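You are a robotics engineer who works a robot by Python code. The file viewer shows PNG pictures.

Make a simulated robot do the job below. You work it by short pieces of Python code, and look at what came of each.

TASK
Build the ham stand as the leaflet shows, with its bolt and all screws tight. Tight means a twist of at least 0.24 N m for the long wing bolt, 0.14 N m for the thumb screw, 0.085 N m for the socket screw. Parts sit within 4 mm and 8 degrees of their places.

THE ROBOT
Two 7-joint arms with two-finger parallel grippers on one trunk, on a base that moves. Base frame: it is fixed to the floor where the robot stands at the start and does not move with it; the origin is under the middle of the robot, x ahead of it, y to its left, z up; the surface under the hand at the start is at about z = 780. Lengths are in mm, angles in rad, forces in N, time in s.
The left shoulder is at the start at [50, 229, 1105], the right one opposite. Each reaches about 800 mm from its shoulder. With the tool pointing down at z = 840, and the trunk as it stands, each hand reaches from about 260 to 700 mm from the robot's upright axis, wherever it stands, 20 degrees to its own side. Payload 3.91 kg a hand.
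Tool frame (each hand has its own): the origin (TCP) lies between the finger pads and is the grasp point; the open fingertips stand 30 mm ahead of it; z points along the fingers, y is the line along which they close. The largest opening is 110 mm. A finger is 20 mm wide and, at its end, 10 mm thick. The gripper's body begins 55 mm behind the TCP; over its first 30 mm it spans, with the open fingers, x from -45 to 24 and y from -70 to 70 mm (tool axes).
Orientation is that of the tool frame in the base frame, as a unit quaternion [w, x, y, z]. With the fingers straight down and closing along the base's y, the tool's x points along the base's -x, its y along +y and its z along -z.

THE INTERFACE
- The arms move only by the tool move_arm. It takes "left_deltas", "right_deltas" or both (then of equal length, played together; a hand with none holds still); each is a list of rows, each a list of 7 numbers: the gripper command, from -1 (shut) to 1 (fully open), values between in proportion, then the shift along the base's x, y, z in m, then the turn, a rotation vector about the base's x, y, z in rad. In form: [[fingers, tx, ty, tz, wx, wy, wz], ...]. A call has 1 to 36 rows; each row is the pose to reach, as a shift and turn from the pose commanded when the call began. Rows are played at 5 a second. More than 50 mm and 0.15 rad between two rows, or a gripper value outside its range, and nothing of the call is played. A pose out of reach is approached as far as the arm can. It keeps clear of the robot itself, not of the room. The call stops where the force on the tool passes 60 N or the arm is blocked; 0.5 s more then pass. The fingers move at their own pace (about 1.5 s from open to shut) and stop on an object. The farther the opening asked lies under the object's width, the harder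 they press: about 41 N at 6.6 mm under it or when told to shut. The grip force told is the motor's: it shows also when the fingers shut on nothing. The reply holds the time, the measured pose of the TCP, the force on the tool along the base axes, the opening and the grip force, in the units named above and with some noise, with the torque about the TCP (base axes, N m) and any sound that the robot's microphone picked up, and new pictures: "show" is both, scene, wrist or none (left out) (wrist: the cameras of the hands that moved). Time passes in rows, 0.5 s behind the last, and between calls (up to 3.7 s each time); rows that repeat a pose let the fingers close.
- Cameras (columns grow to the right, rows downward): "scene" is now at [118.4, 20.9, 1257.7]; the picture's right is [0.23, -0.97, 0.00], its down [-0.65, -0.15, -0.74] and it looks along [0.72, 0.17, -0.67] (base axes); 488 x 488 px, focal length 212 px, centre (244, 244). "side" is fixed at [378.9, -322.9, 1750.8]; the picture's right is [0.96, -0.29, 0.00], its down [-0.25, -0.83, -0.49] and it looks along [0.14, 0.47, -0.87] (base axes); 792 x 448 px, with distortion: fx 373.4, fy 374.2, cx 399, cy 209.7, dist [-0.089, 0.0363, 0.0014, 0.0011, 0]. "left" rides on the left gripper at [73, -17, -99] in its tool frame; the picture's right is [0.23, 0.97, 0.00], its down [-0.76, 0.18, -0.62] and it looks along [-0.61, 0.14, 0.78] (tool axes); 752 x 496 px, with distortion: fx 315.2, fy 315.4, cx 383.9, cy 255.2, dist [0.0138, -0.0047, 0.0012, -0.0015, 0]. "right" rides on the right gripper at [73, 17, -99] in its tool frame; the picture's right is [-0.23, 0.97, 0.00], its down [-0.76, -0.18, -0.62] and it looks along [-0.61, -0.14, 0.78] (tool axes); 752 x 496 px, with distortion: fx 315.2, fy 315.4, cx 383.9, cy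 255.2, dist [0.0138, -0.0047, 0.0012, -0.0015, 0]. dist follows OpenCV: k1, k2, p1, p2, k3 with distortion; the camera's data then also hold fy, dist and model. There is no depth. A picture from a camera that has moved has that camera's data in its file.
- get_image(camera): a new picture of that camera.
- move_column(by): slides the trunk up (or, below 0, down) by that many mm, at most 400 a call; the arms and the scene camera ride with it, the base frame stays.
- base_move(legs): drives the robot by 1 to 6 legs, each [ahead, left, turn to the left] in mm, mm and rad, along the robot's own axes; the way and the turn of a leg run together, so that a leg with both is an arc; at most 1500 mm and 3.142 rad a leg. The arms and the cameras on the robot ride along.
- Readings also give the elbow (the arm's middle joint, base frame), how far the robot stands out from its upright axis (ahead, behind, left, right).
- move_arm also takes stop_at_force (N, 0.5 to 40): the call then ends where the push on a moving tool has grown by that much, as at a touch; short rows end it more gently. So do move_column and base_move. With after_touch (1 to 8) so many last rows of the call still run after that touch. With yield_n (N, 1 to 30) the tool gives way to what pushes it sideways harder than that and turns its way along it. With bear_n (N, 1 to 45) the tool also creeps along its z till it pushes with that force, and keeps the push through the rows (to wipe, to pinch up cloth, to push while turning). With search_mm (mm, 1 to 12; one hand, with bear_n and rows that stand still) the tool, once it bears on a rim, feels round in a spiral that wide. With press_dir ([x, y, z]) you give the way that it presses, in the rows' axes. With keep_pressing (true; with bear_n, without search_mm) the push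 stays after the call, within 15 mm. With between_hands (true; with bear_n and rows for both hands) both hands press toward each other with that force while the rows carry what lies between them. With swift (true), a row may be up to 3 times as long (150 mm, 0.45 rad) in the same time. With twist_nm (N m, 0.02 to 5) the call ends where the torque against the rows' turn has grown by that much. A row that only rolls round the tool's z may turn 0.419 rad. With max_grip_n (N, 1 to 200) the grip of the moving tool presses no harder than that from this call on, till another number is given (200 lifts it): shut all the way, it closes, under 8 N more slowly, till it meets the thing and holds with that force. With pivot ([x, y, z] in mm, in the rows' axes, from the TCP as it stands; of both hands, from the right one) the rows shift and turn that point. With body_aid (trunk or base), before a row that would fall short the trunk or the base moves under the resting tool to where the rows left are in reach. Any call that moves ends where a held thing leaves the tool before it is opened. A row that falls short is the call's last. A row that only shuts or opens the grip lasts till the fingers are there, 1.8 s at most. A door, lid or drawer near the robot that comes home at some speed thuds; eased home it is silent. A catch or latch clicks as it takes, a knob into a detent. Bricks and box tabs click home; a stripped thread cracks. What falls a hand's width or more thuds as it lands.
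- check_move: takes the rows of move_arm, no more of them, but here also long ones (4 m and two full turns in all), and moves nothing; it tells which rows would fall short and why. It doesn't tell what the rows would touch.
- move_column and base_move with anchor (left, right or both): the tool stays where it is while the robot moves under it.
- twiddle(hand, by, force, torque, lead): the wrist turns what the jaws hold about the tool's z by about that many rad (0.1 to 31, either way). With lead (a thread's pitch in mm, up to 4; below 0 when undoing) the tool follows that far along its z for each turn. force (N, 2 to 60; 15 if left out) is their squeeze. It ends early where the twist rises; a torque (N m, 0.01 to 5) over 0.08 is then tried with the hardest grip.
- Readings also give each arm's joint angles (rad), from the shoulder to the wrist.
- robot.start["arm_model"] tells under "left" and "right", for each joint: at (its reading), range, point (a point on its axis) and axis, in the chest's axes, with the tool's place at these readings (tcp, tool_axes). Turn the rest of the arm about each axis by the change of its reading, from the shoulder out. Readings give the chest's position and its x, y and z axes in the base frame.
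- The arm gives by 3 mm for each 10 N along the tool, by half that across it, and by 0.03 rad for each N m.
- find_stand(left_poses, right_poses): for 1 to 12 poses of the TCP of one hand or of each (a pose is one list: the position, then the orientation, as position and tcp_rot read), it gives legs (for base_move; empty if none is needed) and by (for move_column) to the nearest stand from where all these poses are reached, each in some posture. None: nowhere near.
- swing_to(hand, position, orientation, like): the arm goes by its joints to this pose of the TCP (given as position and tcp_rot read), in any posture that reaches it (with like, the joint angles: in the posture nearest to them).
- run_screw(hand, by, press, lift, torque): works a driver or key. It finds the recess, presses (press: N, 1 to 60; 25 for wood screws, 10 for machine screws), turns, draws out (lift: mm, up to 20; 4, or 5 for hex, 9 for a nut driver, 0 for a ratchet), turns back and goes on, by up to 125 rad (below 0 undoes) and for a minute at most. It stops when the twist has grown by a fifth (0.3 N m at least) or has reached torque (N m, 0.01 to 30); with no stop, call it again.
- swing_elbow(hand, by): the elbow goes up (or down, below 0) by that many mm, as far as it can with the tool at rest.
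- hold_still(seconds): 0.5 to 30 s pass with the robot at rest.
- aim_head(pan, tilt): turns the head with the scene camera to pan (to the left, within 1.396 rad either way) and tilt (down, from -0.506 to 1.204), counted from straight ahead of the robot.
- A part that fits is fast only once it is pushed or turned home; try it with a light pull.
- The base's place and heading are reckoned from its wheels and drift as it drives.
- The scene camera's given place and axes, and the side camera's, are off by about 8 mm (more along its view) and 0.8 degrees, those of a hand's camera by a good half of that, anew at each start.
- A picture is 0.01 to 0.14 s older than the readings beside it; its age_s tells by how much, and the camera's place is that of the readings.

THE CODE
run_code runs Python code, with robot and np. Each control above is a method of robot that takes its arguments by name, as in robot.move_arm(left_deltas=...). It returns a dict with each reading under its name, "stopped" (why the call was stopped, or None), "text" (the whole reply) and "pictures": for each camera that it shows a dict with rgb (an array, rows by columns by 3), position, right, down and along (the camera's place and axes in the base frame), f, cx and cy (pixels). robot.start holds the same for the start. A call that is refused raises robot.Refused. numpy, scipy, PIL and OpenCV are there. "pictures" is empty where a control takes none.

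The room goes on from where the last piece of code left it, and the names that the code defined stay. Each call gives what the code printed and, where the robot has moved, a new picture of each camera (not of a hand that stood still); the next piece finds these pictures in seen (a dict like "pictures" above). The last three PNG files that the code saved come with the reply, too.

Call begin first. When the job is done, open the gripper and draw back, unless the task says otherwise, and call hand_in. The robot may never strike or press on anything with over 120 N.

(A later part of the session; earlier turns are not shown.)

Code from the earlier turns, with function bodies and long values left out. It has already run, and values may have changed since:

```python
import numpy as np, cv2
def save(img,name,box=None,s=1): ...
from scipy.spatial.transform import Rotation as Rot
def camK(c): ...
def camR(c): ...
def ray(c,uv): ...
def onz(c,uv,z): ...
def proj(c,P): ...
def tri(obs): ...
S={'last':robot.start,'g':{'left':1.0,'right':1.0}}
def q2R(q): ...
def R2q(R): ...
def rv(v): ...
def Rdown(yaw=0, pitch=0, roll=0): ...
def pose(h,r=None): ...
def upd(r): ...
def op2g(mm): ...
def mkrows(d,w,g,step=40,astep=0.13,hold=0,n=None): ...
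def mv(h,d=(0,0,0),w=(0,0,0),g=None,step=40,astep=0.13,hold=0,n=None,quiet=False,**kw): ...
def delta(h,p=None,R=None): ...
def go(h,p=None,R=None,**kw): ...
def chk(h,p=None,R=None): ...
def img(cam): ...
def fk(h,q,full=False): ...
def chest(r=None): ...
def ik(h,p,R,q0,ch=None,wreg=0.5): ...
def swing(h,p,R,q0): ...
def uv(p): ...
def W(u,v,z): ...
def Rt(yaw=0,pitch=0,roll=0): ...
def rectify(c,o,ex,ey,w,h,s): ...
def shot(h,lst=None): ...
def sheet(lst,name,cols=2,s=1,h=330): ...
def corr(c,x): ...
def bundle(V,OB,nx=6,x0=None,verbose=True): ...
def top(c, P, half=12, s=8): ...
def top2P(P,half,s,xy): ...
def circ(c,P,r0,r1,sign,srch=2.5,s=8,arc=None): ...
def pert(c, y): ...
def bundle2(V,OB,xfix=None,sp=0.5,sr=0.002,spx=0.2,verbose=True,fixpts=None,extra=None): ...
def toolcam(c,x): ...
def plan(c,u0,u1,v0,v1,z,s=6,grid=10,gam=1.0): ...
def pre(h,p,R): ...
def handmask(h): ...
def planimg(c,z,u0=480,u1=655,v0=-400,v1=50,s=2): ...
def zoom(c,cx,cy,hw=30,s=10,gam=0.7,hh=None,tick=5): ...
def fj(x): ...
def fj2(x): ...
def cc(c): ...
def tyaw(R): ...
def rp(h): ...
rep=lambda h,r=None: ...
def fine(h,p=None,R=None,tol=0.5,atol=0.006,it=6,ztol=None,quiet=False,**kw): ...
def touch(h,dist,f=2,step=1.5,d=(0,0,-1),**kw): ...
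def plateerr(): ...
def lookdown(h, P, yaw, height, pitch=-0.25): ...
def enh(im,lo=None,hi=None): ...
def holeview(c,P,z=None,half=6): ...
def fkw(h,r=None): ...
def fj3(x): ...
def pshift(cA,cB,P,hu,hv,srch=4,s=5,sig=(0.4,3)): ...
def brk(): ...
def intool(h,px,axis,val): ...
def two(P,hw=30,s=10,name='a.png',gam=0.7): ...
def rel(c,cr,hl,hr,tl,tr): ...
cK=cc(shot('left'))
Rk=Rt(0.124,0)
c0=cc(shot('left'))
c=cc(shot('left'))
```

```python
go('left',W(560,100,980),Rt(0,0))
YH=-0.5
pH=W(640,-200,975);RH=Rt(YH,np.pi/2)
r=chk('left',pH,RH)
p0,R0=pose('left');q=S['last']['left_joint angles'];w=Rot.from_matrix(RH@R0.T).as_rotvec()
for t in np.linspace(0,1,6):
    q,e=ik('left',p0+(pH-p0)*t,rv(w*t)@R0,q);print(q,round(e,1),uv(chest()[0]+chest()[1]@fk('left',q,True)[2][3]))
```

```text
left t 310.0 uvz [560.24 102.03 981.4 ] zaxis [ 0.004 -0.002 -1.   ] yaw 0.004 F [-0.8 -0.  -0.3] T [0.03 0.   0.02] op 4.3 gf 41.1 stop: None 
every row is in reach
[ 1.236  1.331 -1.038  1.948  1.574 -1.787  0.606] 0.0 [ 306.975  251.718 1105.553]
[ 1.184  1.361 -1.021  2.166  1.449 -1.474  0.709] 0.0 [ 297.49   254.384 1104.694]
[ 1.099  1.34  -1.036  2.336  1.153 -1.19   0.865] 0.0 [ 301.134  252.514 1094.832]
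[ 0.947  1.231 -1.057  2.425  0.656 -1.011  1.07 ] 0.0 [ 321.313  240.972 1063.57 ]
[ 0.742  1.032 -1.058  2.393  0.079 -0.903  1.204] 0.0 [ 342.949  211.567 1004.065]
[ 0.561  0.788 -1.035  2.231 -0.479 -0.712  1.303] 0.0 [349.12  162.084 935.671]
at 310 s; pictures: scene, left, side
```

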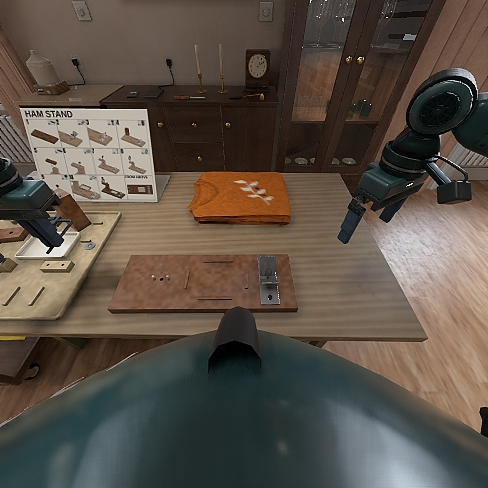

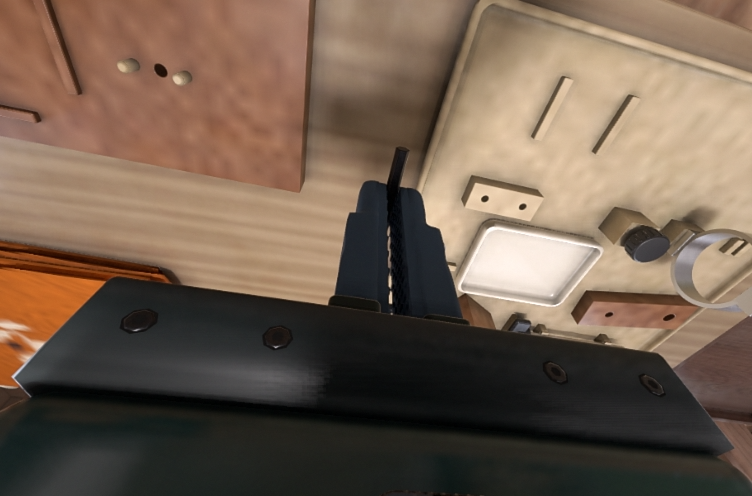

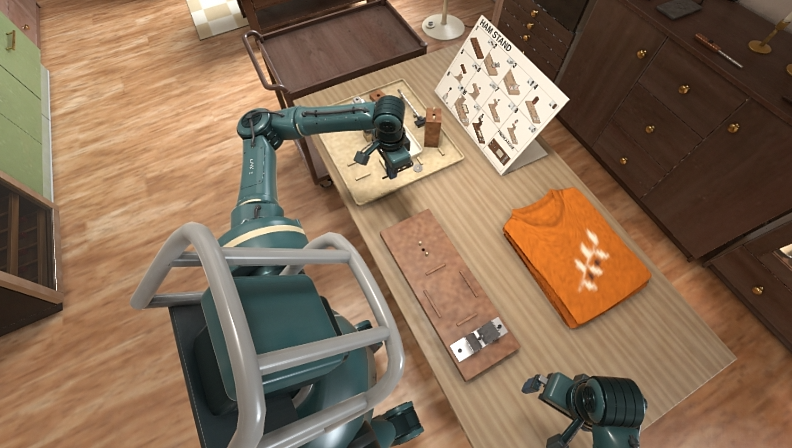

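```python
go('left',p0+(pH-p0)*.6,rv(w*.6)@R0);print(uv(S['last']['left_elbow']))
go('left',pH,RH);print(uv(S['last']['left_elbow']),S['last']['left_joint angles'])
fine('left',pH,RH,tol=3,atol=0.006,it=3)
p,R=pose('left');ktop=p+R@np.array([-63,0,28.5]);print(uv(ktop))
YR=YH+np.pi/2
go('right',ktop+[0,0,45]+W(-30,-100,0),Rt(YR,0));print(S['last']['right_joint angles'])
cr=cc(shot('right'))
```

```text
left t 312.2 uvz [608.89 -81.8  974.5 ] zaxis [ 0.757 -0.297 -0.582] yaw -0.304 F [-0.1  0.3 -0.8] T [-0.01 -0.02 -0.05] op 4.3 gf 41.0 stop: None 
[ 322.411  239.011 1063.4  ]
left t 313.8 uvz [ 639.92 -198.49  975.5 ] zaxis [ 0.877 -0.48   0.003] yaw -0.501 F [-0.6  0.3 -0.1] T [0.04 0.   0.01] op 4.3 gf 41.3 stop: None 
[350.394 162.629 944.2  ] [0.583, 0.803, -1.075, 2.224, -0.522, -0.712, 1.358]
left t 314.3 uvz [ 640.1  -199.14  975.4 ] zaxis [ 0.876 -0.482  0.003] yaw -0.502 F [-0.1  0.3 -0.2] T [-0.   -0.02  0.  ] op 4.3 gf 41.1 stop: None 
[ 664.877 -212.883 1038.473]
right t 316.0 uvz [ 635.82 -314.38 1081.9 ] zaxis [-0.004 -0.006 -1.   ] yaw 1.071 F [-0.1  0.4 -0.1] T [-0.01  0.   -0.03] op 110.0 gf 0.1 stop: None 
[1.808, 0.3, -1.445, 1.454, 1.78, -1.796, 0.113]
at 316 s; pictures: scene, right, left, side
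```

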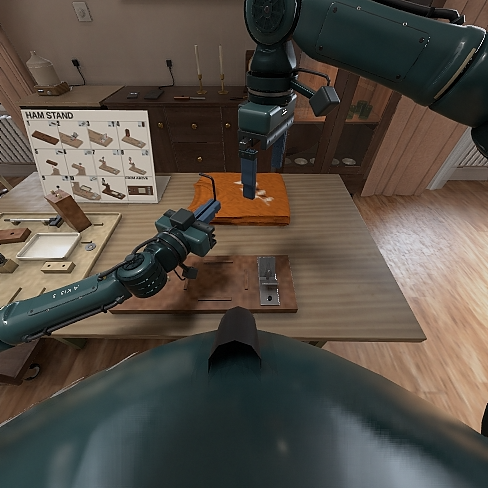

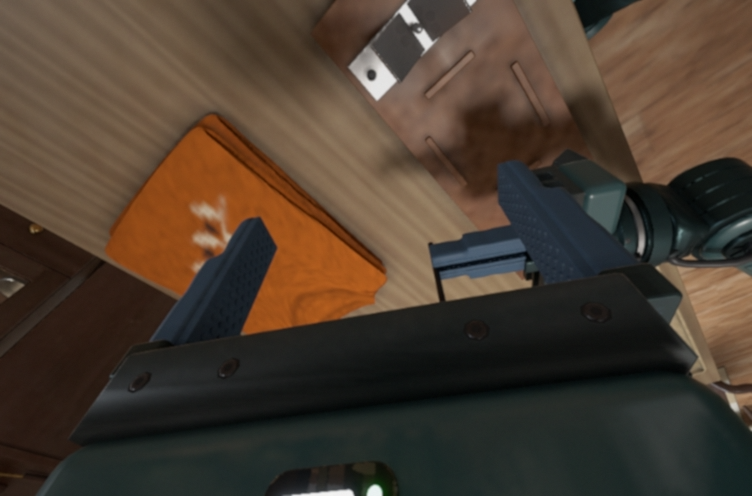

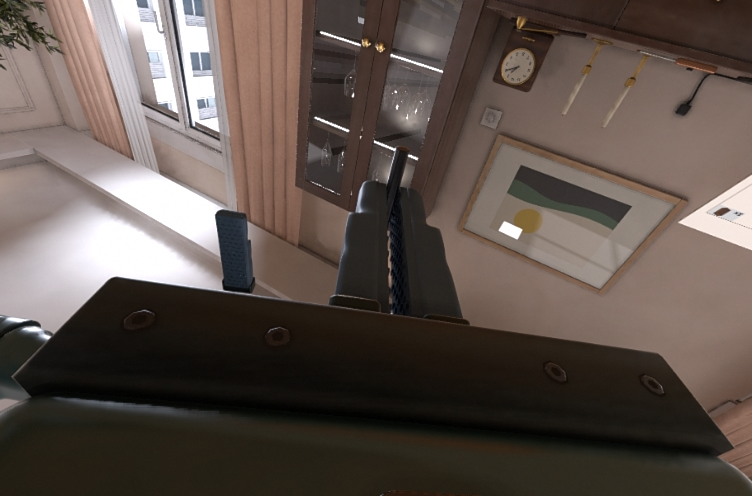

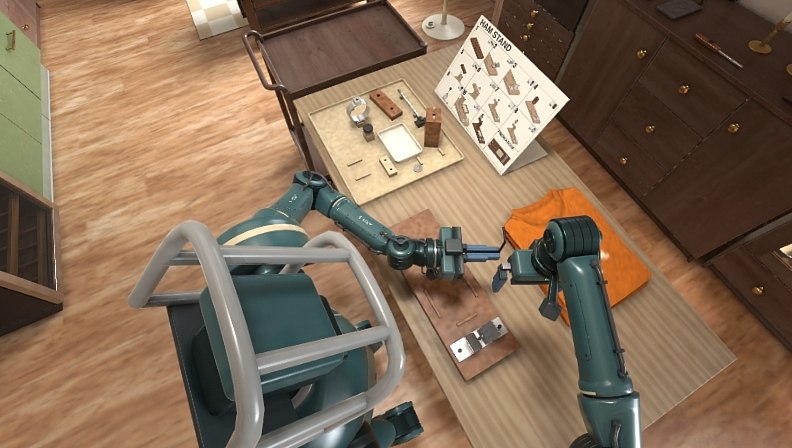

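```python
go('right',ktop+[0,0,50],Rt(YR,0),g=op2g(40),hold=2,max_grip_n=200)
cr1=cc(shot('right'))
p,R=pose('left');ktop=p+R@np.array([-63,0,28.5])
def mark(c,Ps,cx,cy,hw,s,hh=None,gam=0.7):
    hh=hh or hw;im=zoom(c,cx,cy,hw,s,gam,hh).copy();x0,y0=int(round(cx))-hw,int(round(cy))-hh
    for P_ in Ps:
        q=(proj(c,P_)-[x0,y0])*s;cv2.circle(im,(int(round(q[0])),int(round(q[1]))),3,(255,0,0),1)
    return im
kp=[p+R@np.array([x,0,28.5]) for x in(-63,-50,-30,-10,10,28)]+[p+R@np.array([-60.5,y,28.5]) for y in(15,33)]
a=mark(cr1,kp,390,190,50,7,hh=65)
go('right',ktop+[0,0,10],Rt(YR,0),step=10,stop_at_force=3)
cr2=cc(shot('right'));b=mark(cr2,kp,390,220,50,7,hh=65)
save(np.hstack([a,b]),'a.png')
```

```text
right t 317.8 uvz [ 662.05 -211.65 1089.6 ] zaxis [ 0.002  0.001 -1.   ] yaw 1.067 F [-0.7 -0.1  0.2] T [-0.01  0.    0.01] op 40.1 gf 0.0 stop: None 
right t 320.3 uvz [ 666.63 -214.21 1049.5 ] zaxis [-0.005 -0.003 -1.   ] yaw 1.077 F [-0.2  0.   0.3] T [ 0.02  0.01 -0.05] op 40.1 gf 0.1 stop: None
at 321 s; pictures: scene, right, side, a.png
```

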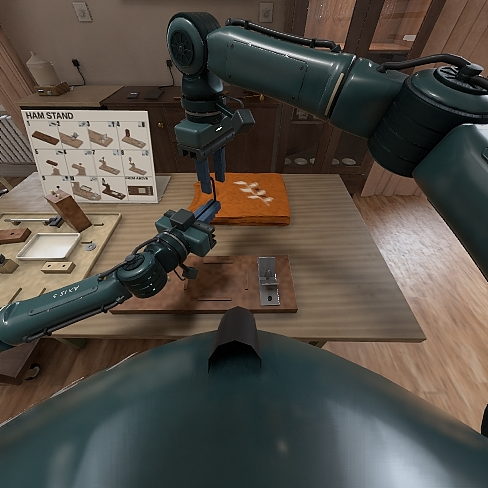

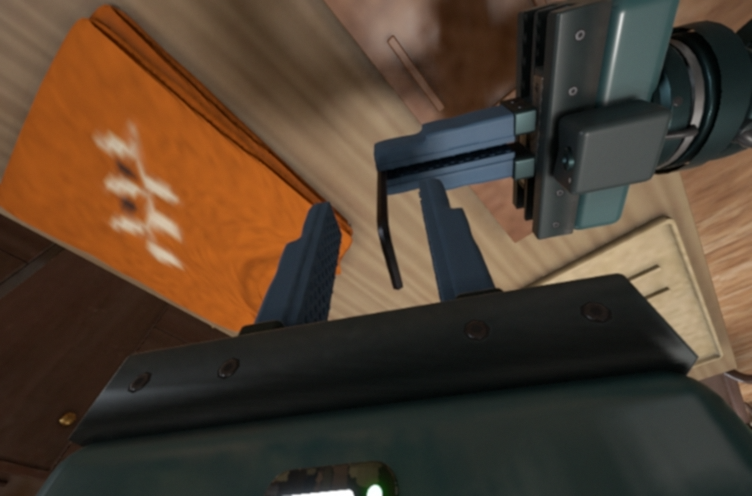

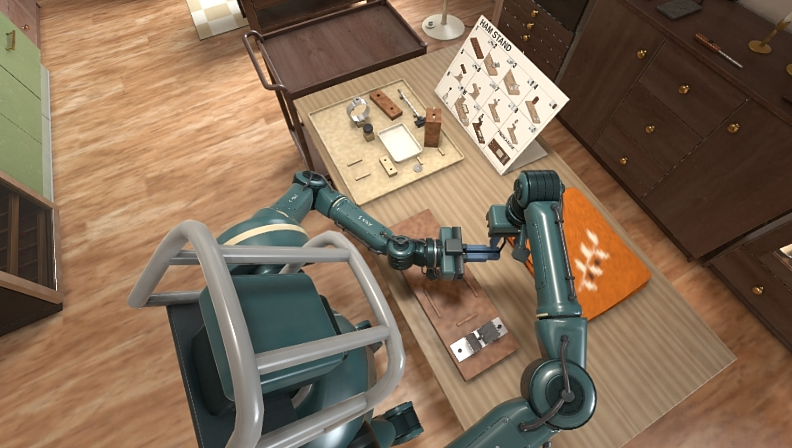

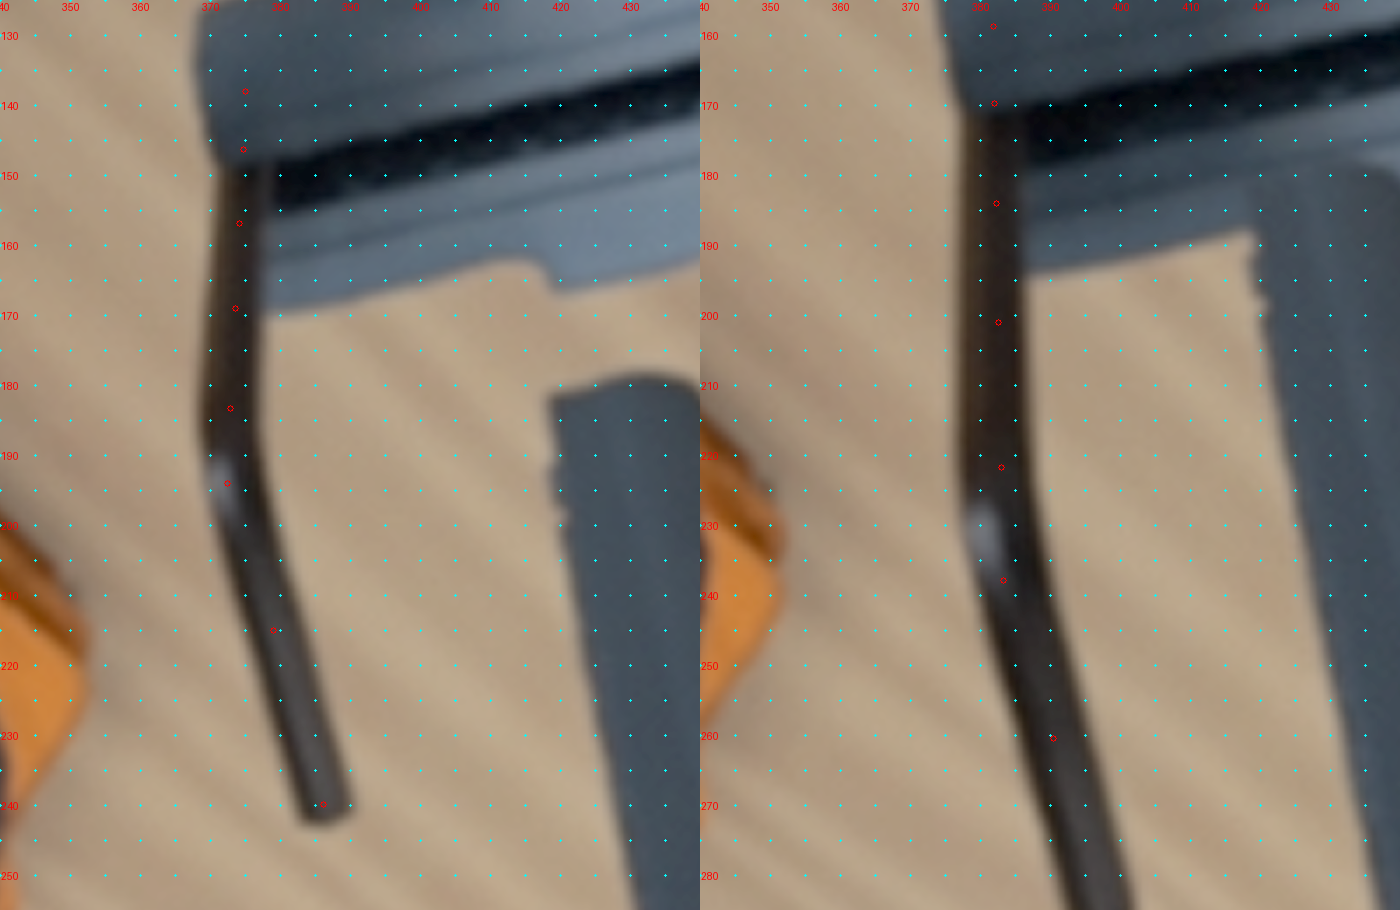

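```python
Rr=Rt(tyaw(pose('left')[1])+np.pi/2,0)
fine('right',ktop+[0,0,-8],Rr,tol=0.5,it=8,step=8)
cr2=cc(shot('right'));a=mark(cr2,kp+[pose('right')[0]+pose('right')[1]@np.array([0,0,z]) for z in(-8,30)],390,240,50,7,hh=65)
mv('right',g=-1,hold=2);rp('left')
cr3=cc(shot('right'));b=mark(cr3,kp,390,240,50,7,hh=65)
save(np.hstack([a,b]),'a.png')
HO={'left':pose('left'),'right':pose('right')}
```

```text
right t 325.6 uvz [ 665.28 -212.3  1029.9 ] zaxis [ 0.  0. -1.] yaw 1.071 F [-0.5  0.3 -0.4] T [ 0.03  0.   -0.01] op 40.1 gf 0.0 stop: None 
right t 327.9 uvz [ 665.19 -212.28 1029.7 ] zaxis [ 0.001  0.003 -1.   ] yaw 1.074 F [-1.1 -0.6  0. ] T [-0.    0.03  0.01] op 4.3 gf 40.9 stop: None 
left t 327.9 uvz [ 640.27 -199.27  975.3 ] zaxis [ 0.875 -0.484  0.003] yaw -0.505 F [ 1.2 -0.1  0. ] T [0.   0.06 0.  ] op 4.3 gf 40.9 stop: None
at 328 s; pictures: scene, right, left, side, a.png
```

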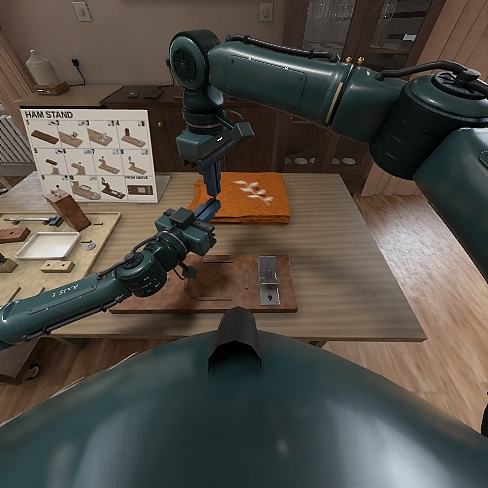

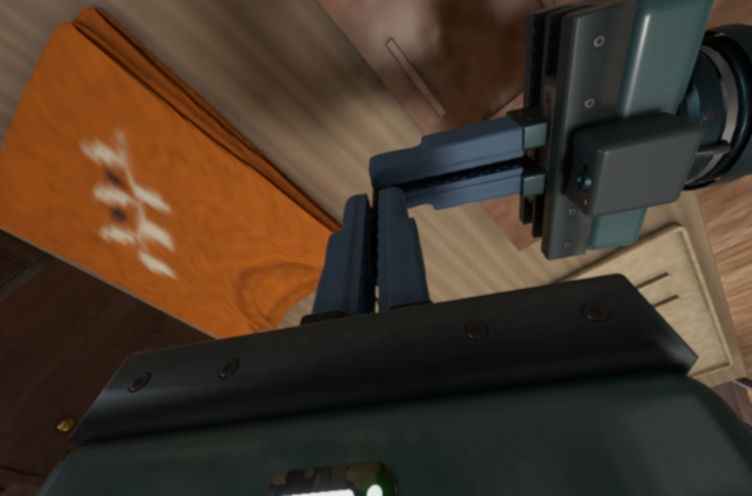

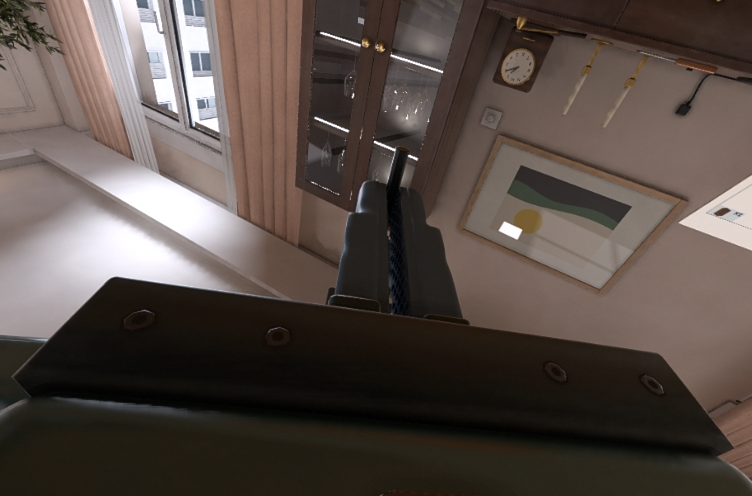

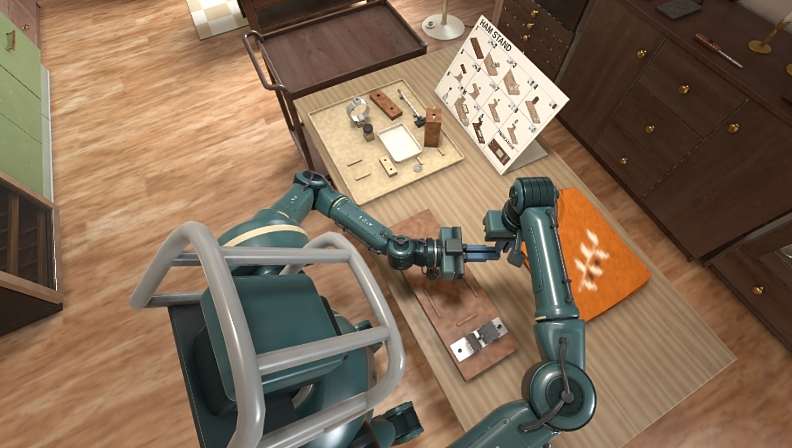

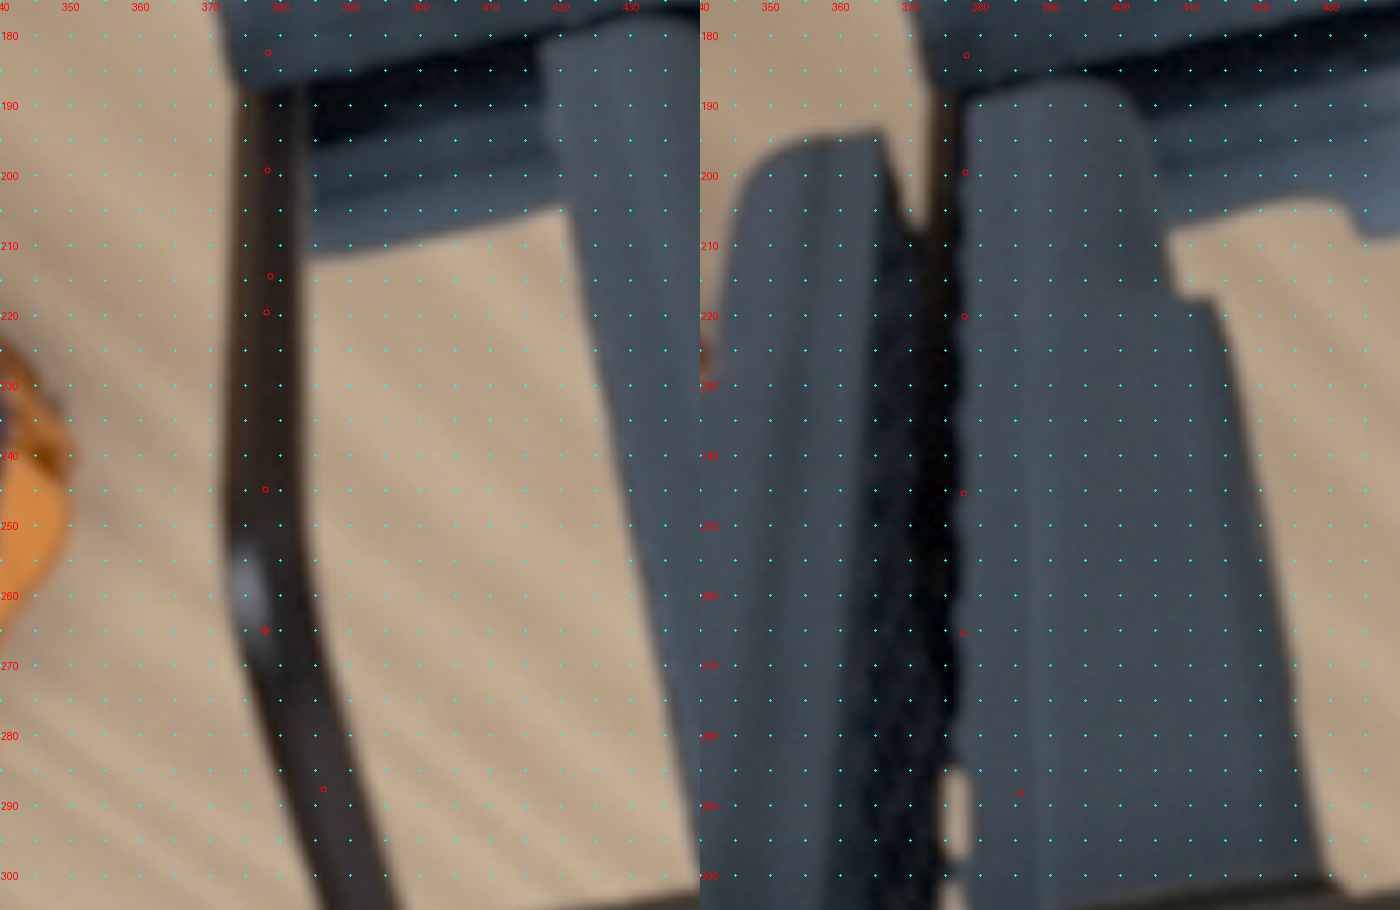

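```python
mv('left',g=op2g(40),hold=1)
p,R=pose('left');mv('left',-R[:,2]*35+[0,0,25],step=15,hold=1)
c=cc(shot('left'));cr=cc(shot('right'))
p,R=pose('right');kp=[p+R@np.array([0,0,z]) for z in(30,50,70,83)]
save(np.hstack([mark(c,kp,*proj(c,kp[2]),45,8,hh=60),mark(cr,kp,*proj(cr,kp[2]),30,8,hh=60)]),'a.png')
```

```text
left t 329.4 uvz [ 640.37 -199.29  975.4 ] zaxis [ 0.876 -0.482  0.003] yaw -0.502 F [ 0.   0.2 -0.2] T [0.01 0.01 0.02] op 40.4 gf 0.1 stop: None 
left t 330.4 uvz [ 609.92 -182.41  999.7 ] zaxis [ 0.876 -0.482 -0.   ] yaw -0.502 F [-0.4  0.1  0.2] T [0.02 0.01 0.  ] op 40.4 gf 0.0 stop: None
at 331 s; pictures: scene, left, side, a.png
```

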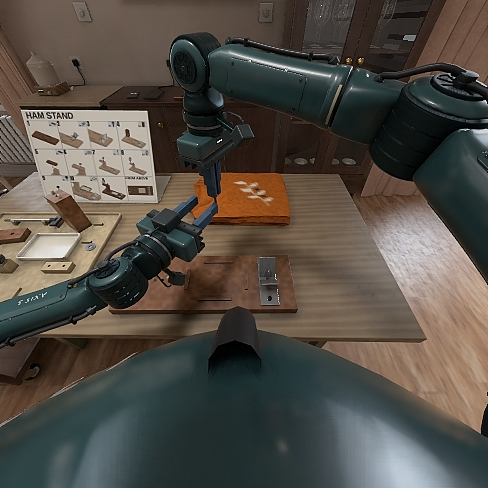

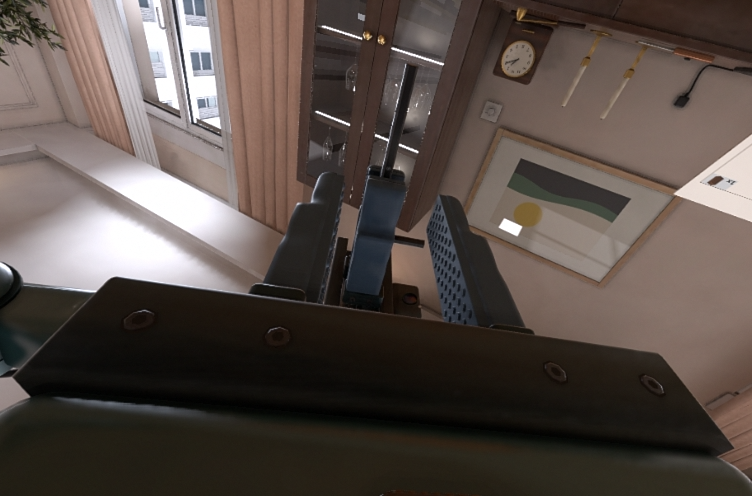

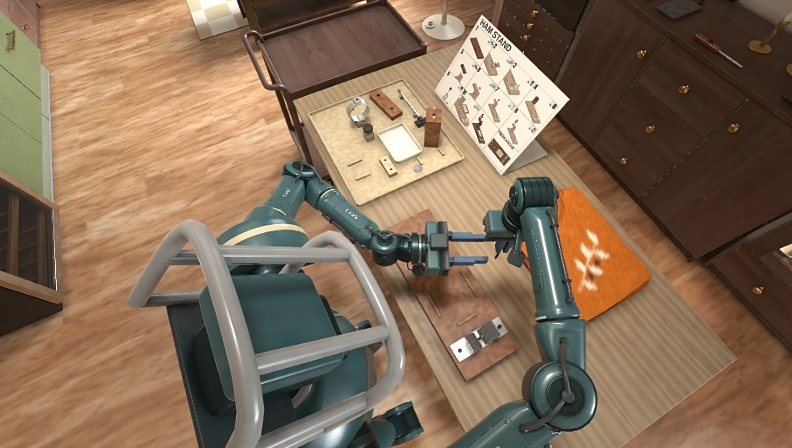

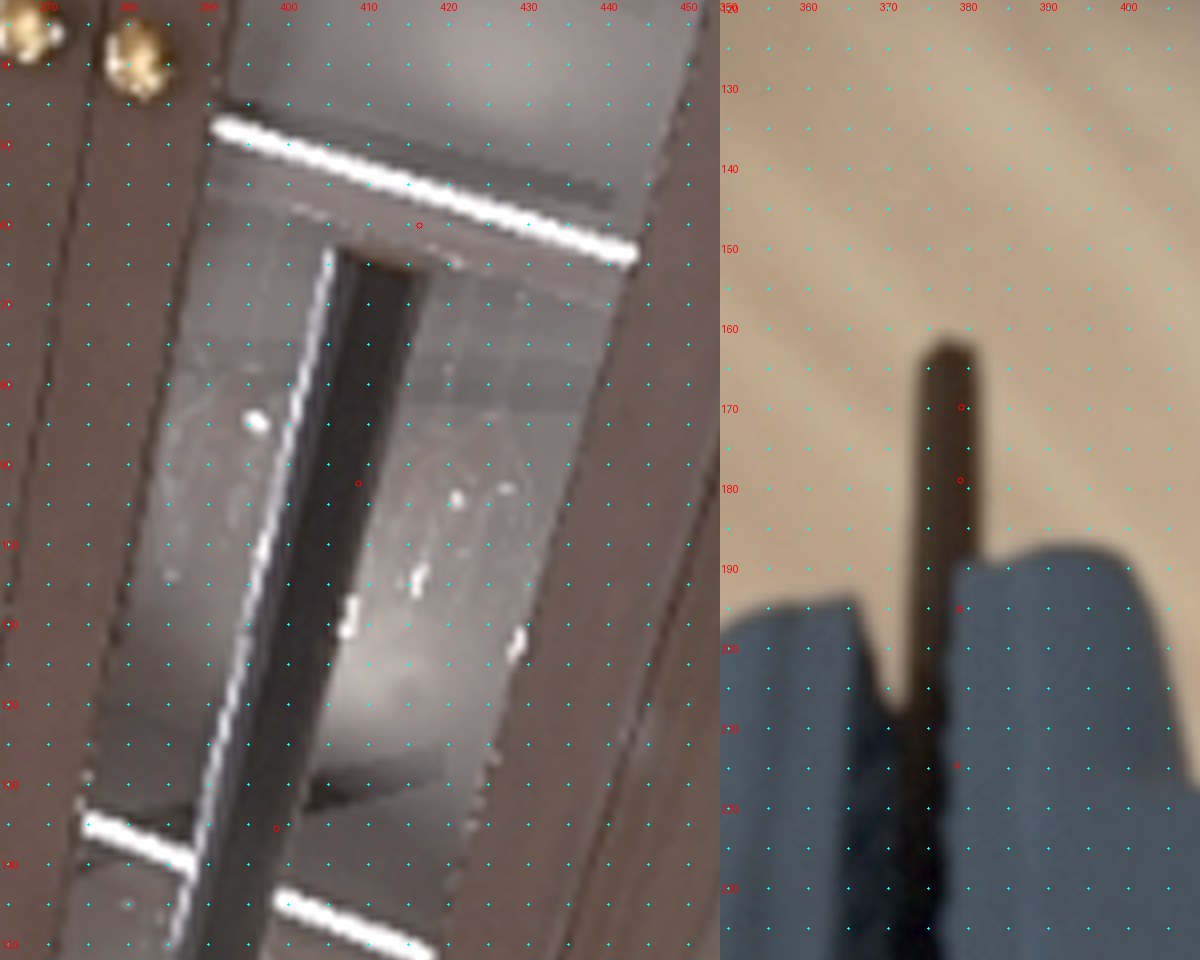

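```python
pt,e=tri([(c,(410.7,64.3)),(cr,(377.7,164.3))]);print(R.T@(pt-p),e)
print([intool('right',(377.7,164.3),2,z) for z in(80,82,84)])
o,v=ray(c,(390.5,150));o=R.T@(o-p);v=R.T@v;print(o+v*(0-o[1])/v[1])
o,v=ray(c,(410.7,64.3));o=R.T@(o-p);v=R.T@v;print(o+v*(0-o[1])/v[1])
KT=R.T@(pt-p)
# left hand away and fingers down
go('left',W(560,-50,1000),Rt(-0.9,0.8),g=1)
go('left',W(520,-150,930),Rt(-np.pi/2,0.35));print(S['last']['left_joint angles'],uv(S['last']['left_elbow']))
go('right',W(560,-340,1000),Rt(0.6,0));print(S['last']['right_joint angles'])
```

```text
[ 3.099  0.301 81.404] [1.11, 1.11]
[array([ 3.139,  0.433, 80.   ]), array([ 2.346,  0.222, 82.   ]), array([ 1.553,  0.012, 84.   ])]
[ 2.266  0.    42.034]
[ 2.023  0.    80.961]
left t 333.4 uvz [558.94 -49.84 999.1 ] zaxis [ 0.447 -0.563 -0.695] yaw -0.899 F [-0.4 -0.8 -0.2] T [ 0.02 -0.   -0.01] op 109.8 gf 0.0 stop: None 
left t 335.2 uvz [ 521.1  -151.45  929.9 ] zaxis [-0.007 -0.334 -0.943] yaw -1.572 F [ 0.1 -0.5 -0.2] T [-0.04 -0.   -0.01] op 109.8 gf 0.1 stop: None 
[1.401, 0.937, -1.433, 2.218, 1.595, -1.307, -0.304] [ 418.414  195.164 1093.1  ]
right t 336.7 uvz [ 559.69 -340.58  999.4 ] zaxis [ 0.002  0.002 -1.   ] yaw 0.601 F [0.  1.1 0.6] T [-0.05  0.    0.  ] op 4.4 gf 41.1 stop: None 
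[1.723, 0.494, -1.529, 1.908, 1.733, -1.634, 0.815]
at 337 s; pictures: scene, right, left, side
```

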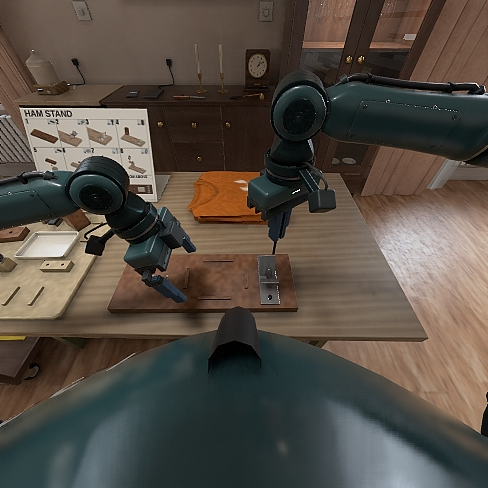

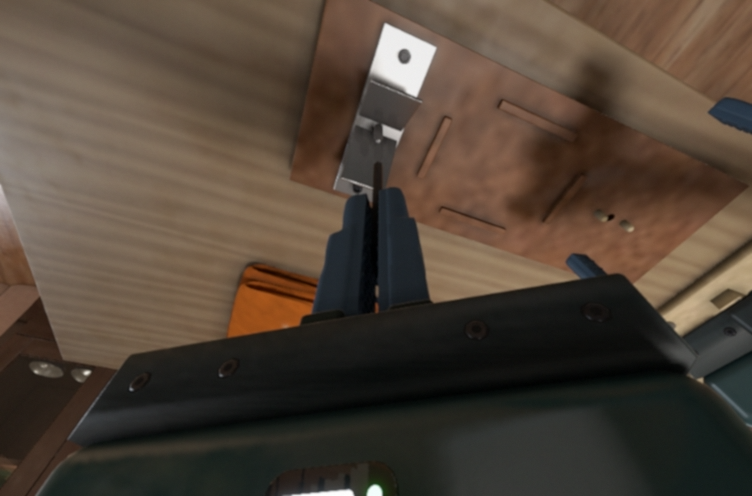

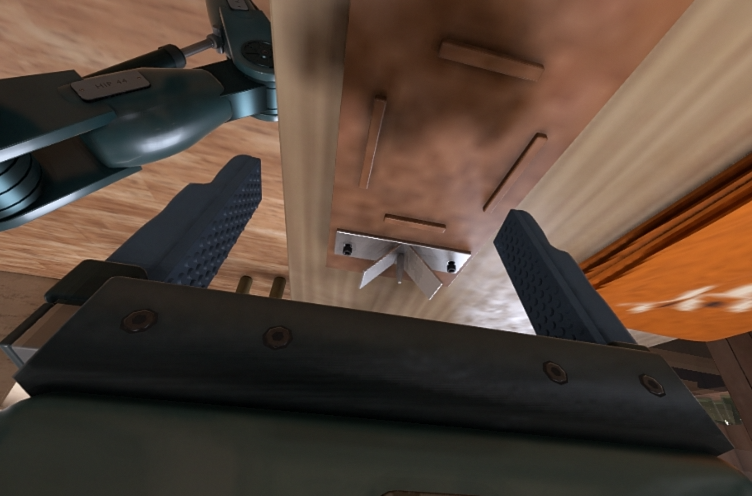

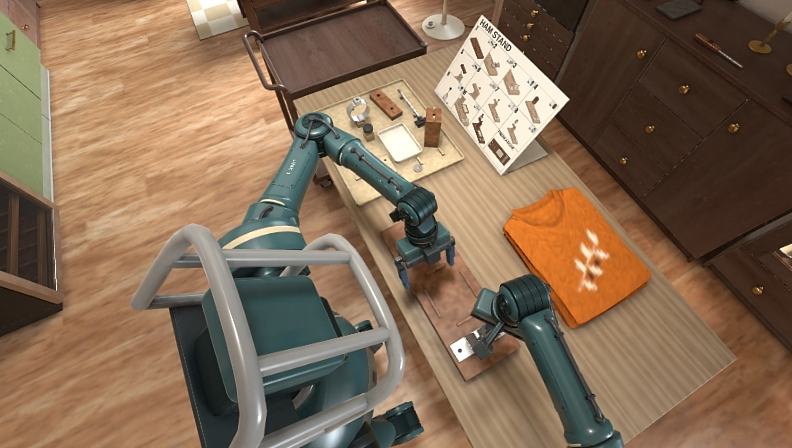

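```python
KT=np.array([2.5,0.2,81.5])
Rs=Rt(0,0)
go('right',W(509.3,-338.3,860)-Rs@KT,Rs)
fine('right',W(509.3,-338.3,830)-Rs@KT,Rs,tol=0.7,it=5,step=10);print(S['last']['right_joint angles'])
go('left',W(515,-190,875),Rt(-np.pi/2,0.45));print(S['last']['left_joint angles'],uv(S['last']['left_elbow']))
c,cr=two(W(509.3,-338.3,826),20,15)
```

```text
right t 338.0 uvz [ 509.69 -337.59  943.  ] zaxis [ 0.008 -0.003 -1.   ] yaw -0.002 F [-0.3 -0.4  0. ] T [ 0.01  0.03 -0.02] op 4.4 gf 41.4 stop: None 
right t 339.2 uvz [ 512.04 -338.58  911.7 ] zaxis [-0.004 -0.002 -1.   ] yaw 0.002 F [ 0.3 -0.2  0.3] T [ 0.    0.01 -0.01] op 4.4 gf 41.5 stop: None 
[1.614, 0.51, -1.679, 2.091, 1.564, -1.478, 1.573]
left t 340.1 uvz [ 513.47 -191.12  875.1 ] zaxis [-0.    -0.438 -0.899] yaw -1.574 F [-0.2 -0.7  0.4] T [-0.01 -0.01 -0.02] op 109.8 gf 0.1 stop: None 
[1.251, 0.869, -1.485, 2.206, 1.426, -1.124, -0.265] [ 425.318  180.398 1052.4  ]
at 341 s; pictures: scene, right, left, side, a.png
```

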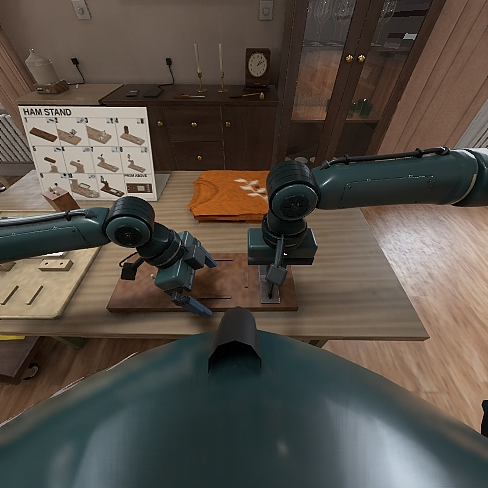

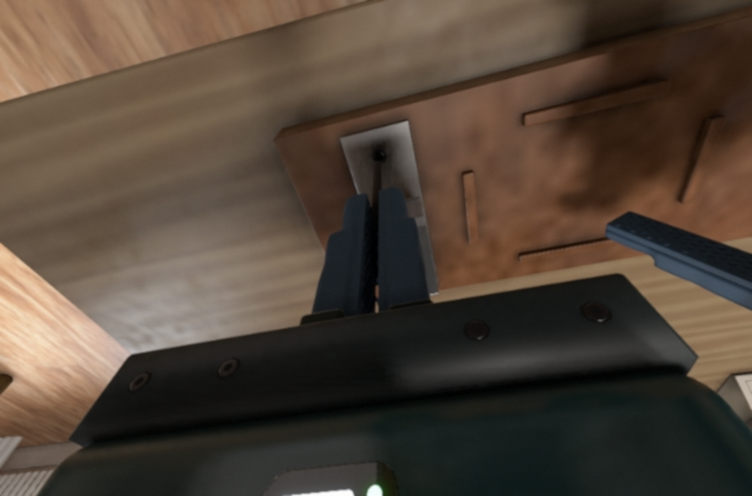

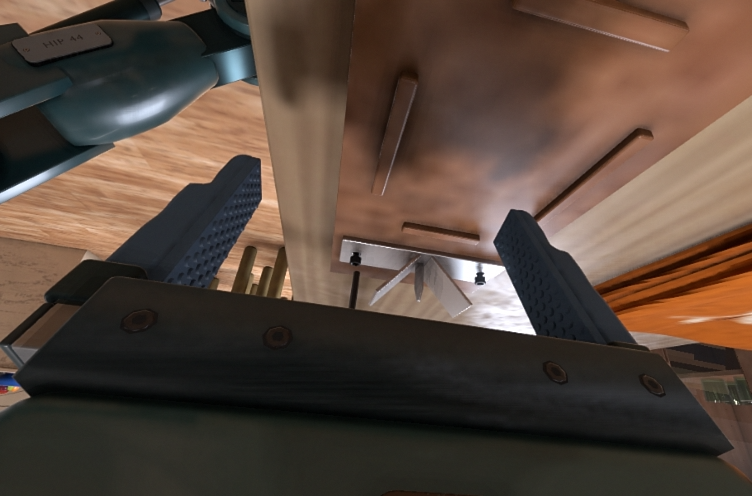

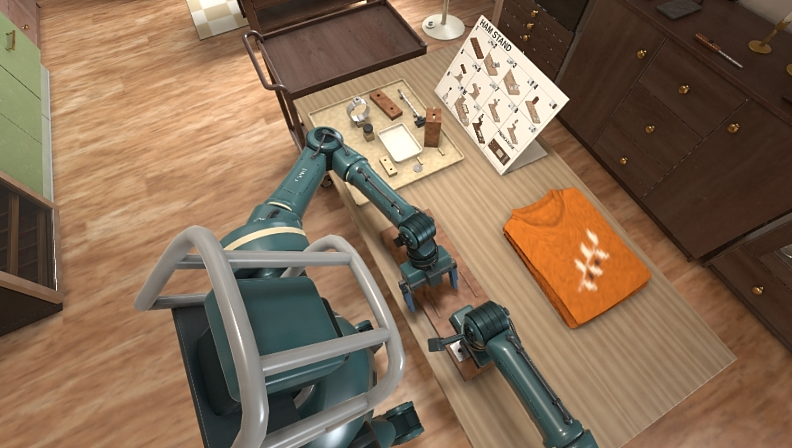

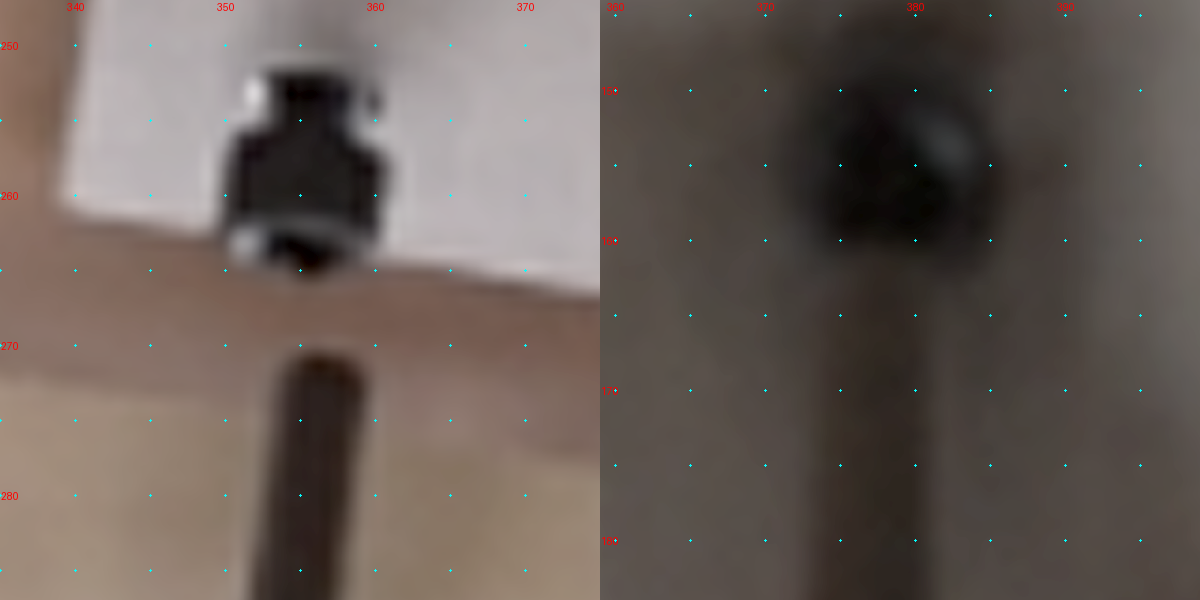

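```python
d=rel(c,cr,(355.2,263.3),(378.6,156.3),(356.5,271.4),(377.7,164.3))
mv('right',[d[0],d[1],d[2]+5],hold=2)
c,cr=two(W(509.3,-338.3,826),20,15,gam=0.55)
```

```text
hole [ 507.561 -338.112  822.214] [1.24, 1.24] tip [ 509.697 -339.129  829.093] [1.25, 1.25] tip-hole [ 2.136 -1.017  6.88 ]
right t 341.7 uvz [ 511.34 -337.52  909.4 ] zaxis [-0.004 -0.002 -1.   ] yaw 0.002 F [-1.1  0.5  0.4] T [ 0.03 -0.02  0.03] op 4.4 gf 41.2 stop: None
at 343 s; pictures: scene, side, a.png
```

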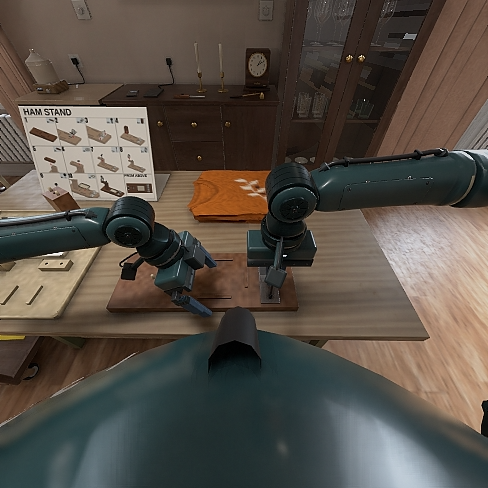

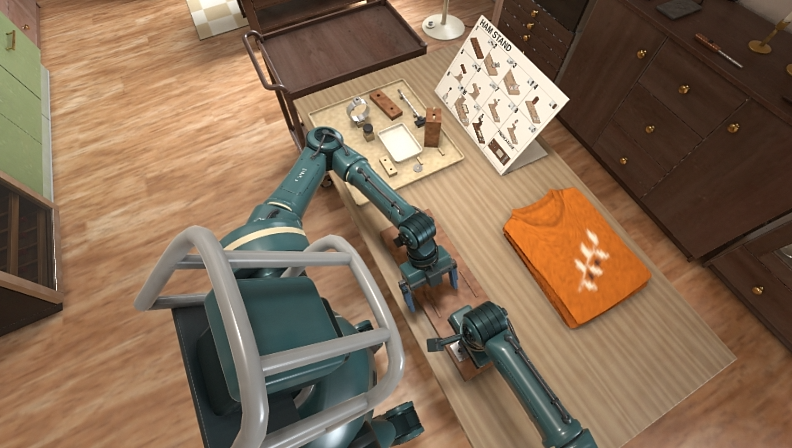

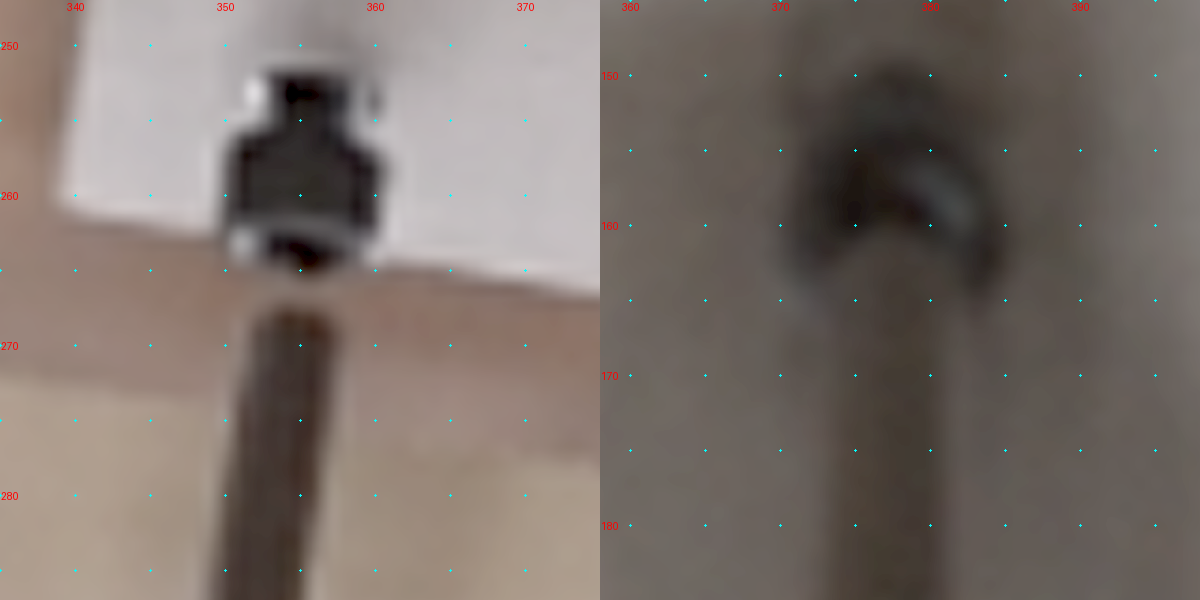

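```python
mv('left',W(0,30,0))
r=upd(robot.run_screw(hand='right',by=45,press=10,lift=5,torque=0.2))
print({k:v for k,v in r.items() if not k.startswith('left') and k not in('text','pictures')})
rp('right')
c,cr=two(W(509.3,-338.3,822),20,15,gam=0.55)
```

```text
left t 343.4 uvz [ 512.64 -161.46  874.3 ] zaxis [ 0.001 -0.439 -0.899] yaw -1.573 F [ 0.2 -0.4 -0.2] T [0.02 0.03 0.05] op 109.8 gf 0.0 stop: None 
{'stopped': None, 't': 409.3, 'right_position': [567.7, -231.4, 909.0], 'right_tcp_rot': [-0.001, 0.397, 0.918, 0.0], 'right_ft_force': [1.1, -0.4, -0.6], 'right_wrist_torque': [0.0, -0.01, -0.02], 'right_opening': 4.4, 'right_gripper_force': 41.1, 'right_joint angles': [1.1, 0.454, -1.197, 2.098, 1.271, -1.902, 2.524], 'right_elbow': [587.6, -517.2, 1006.4], 'trunk travel left (down, up)': [-350.0, 153.0], 'robot x, y, heading': [215.4, -234.2, 0.195], 'stands out': [416.0, 295.0, 534.0, 413.0], 'chest position': [216.9, -234.3, 1129.4], 'chest axes': [[0.9812, 0.1928, 0.0], [-0.1928, 0.9812, 0.0], [0.0, 0.0, 1.0]], 'head pan, tilt': [-0.002, 0.85], 'turned': 7.173}
right t 409.3 uvz [ 510.41 -339.57  909.  ] zaxis [-0.002  0.001 -1.   ] yaw -1.016 F [ 1.  -0.6 -0.6] T [-0.   -0.01 -0.02] op 4.4 gf 41.1 stop: None
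at 410 s; pictures: scene, right, left, side, a.png
```

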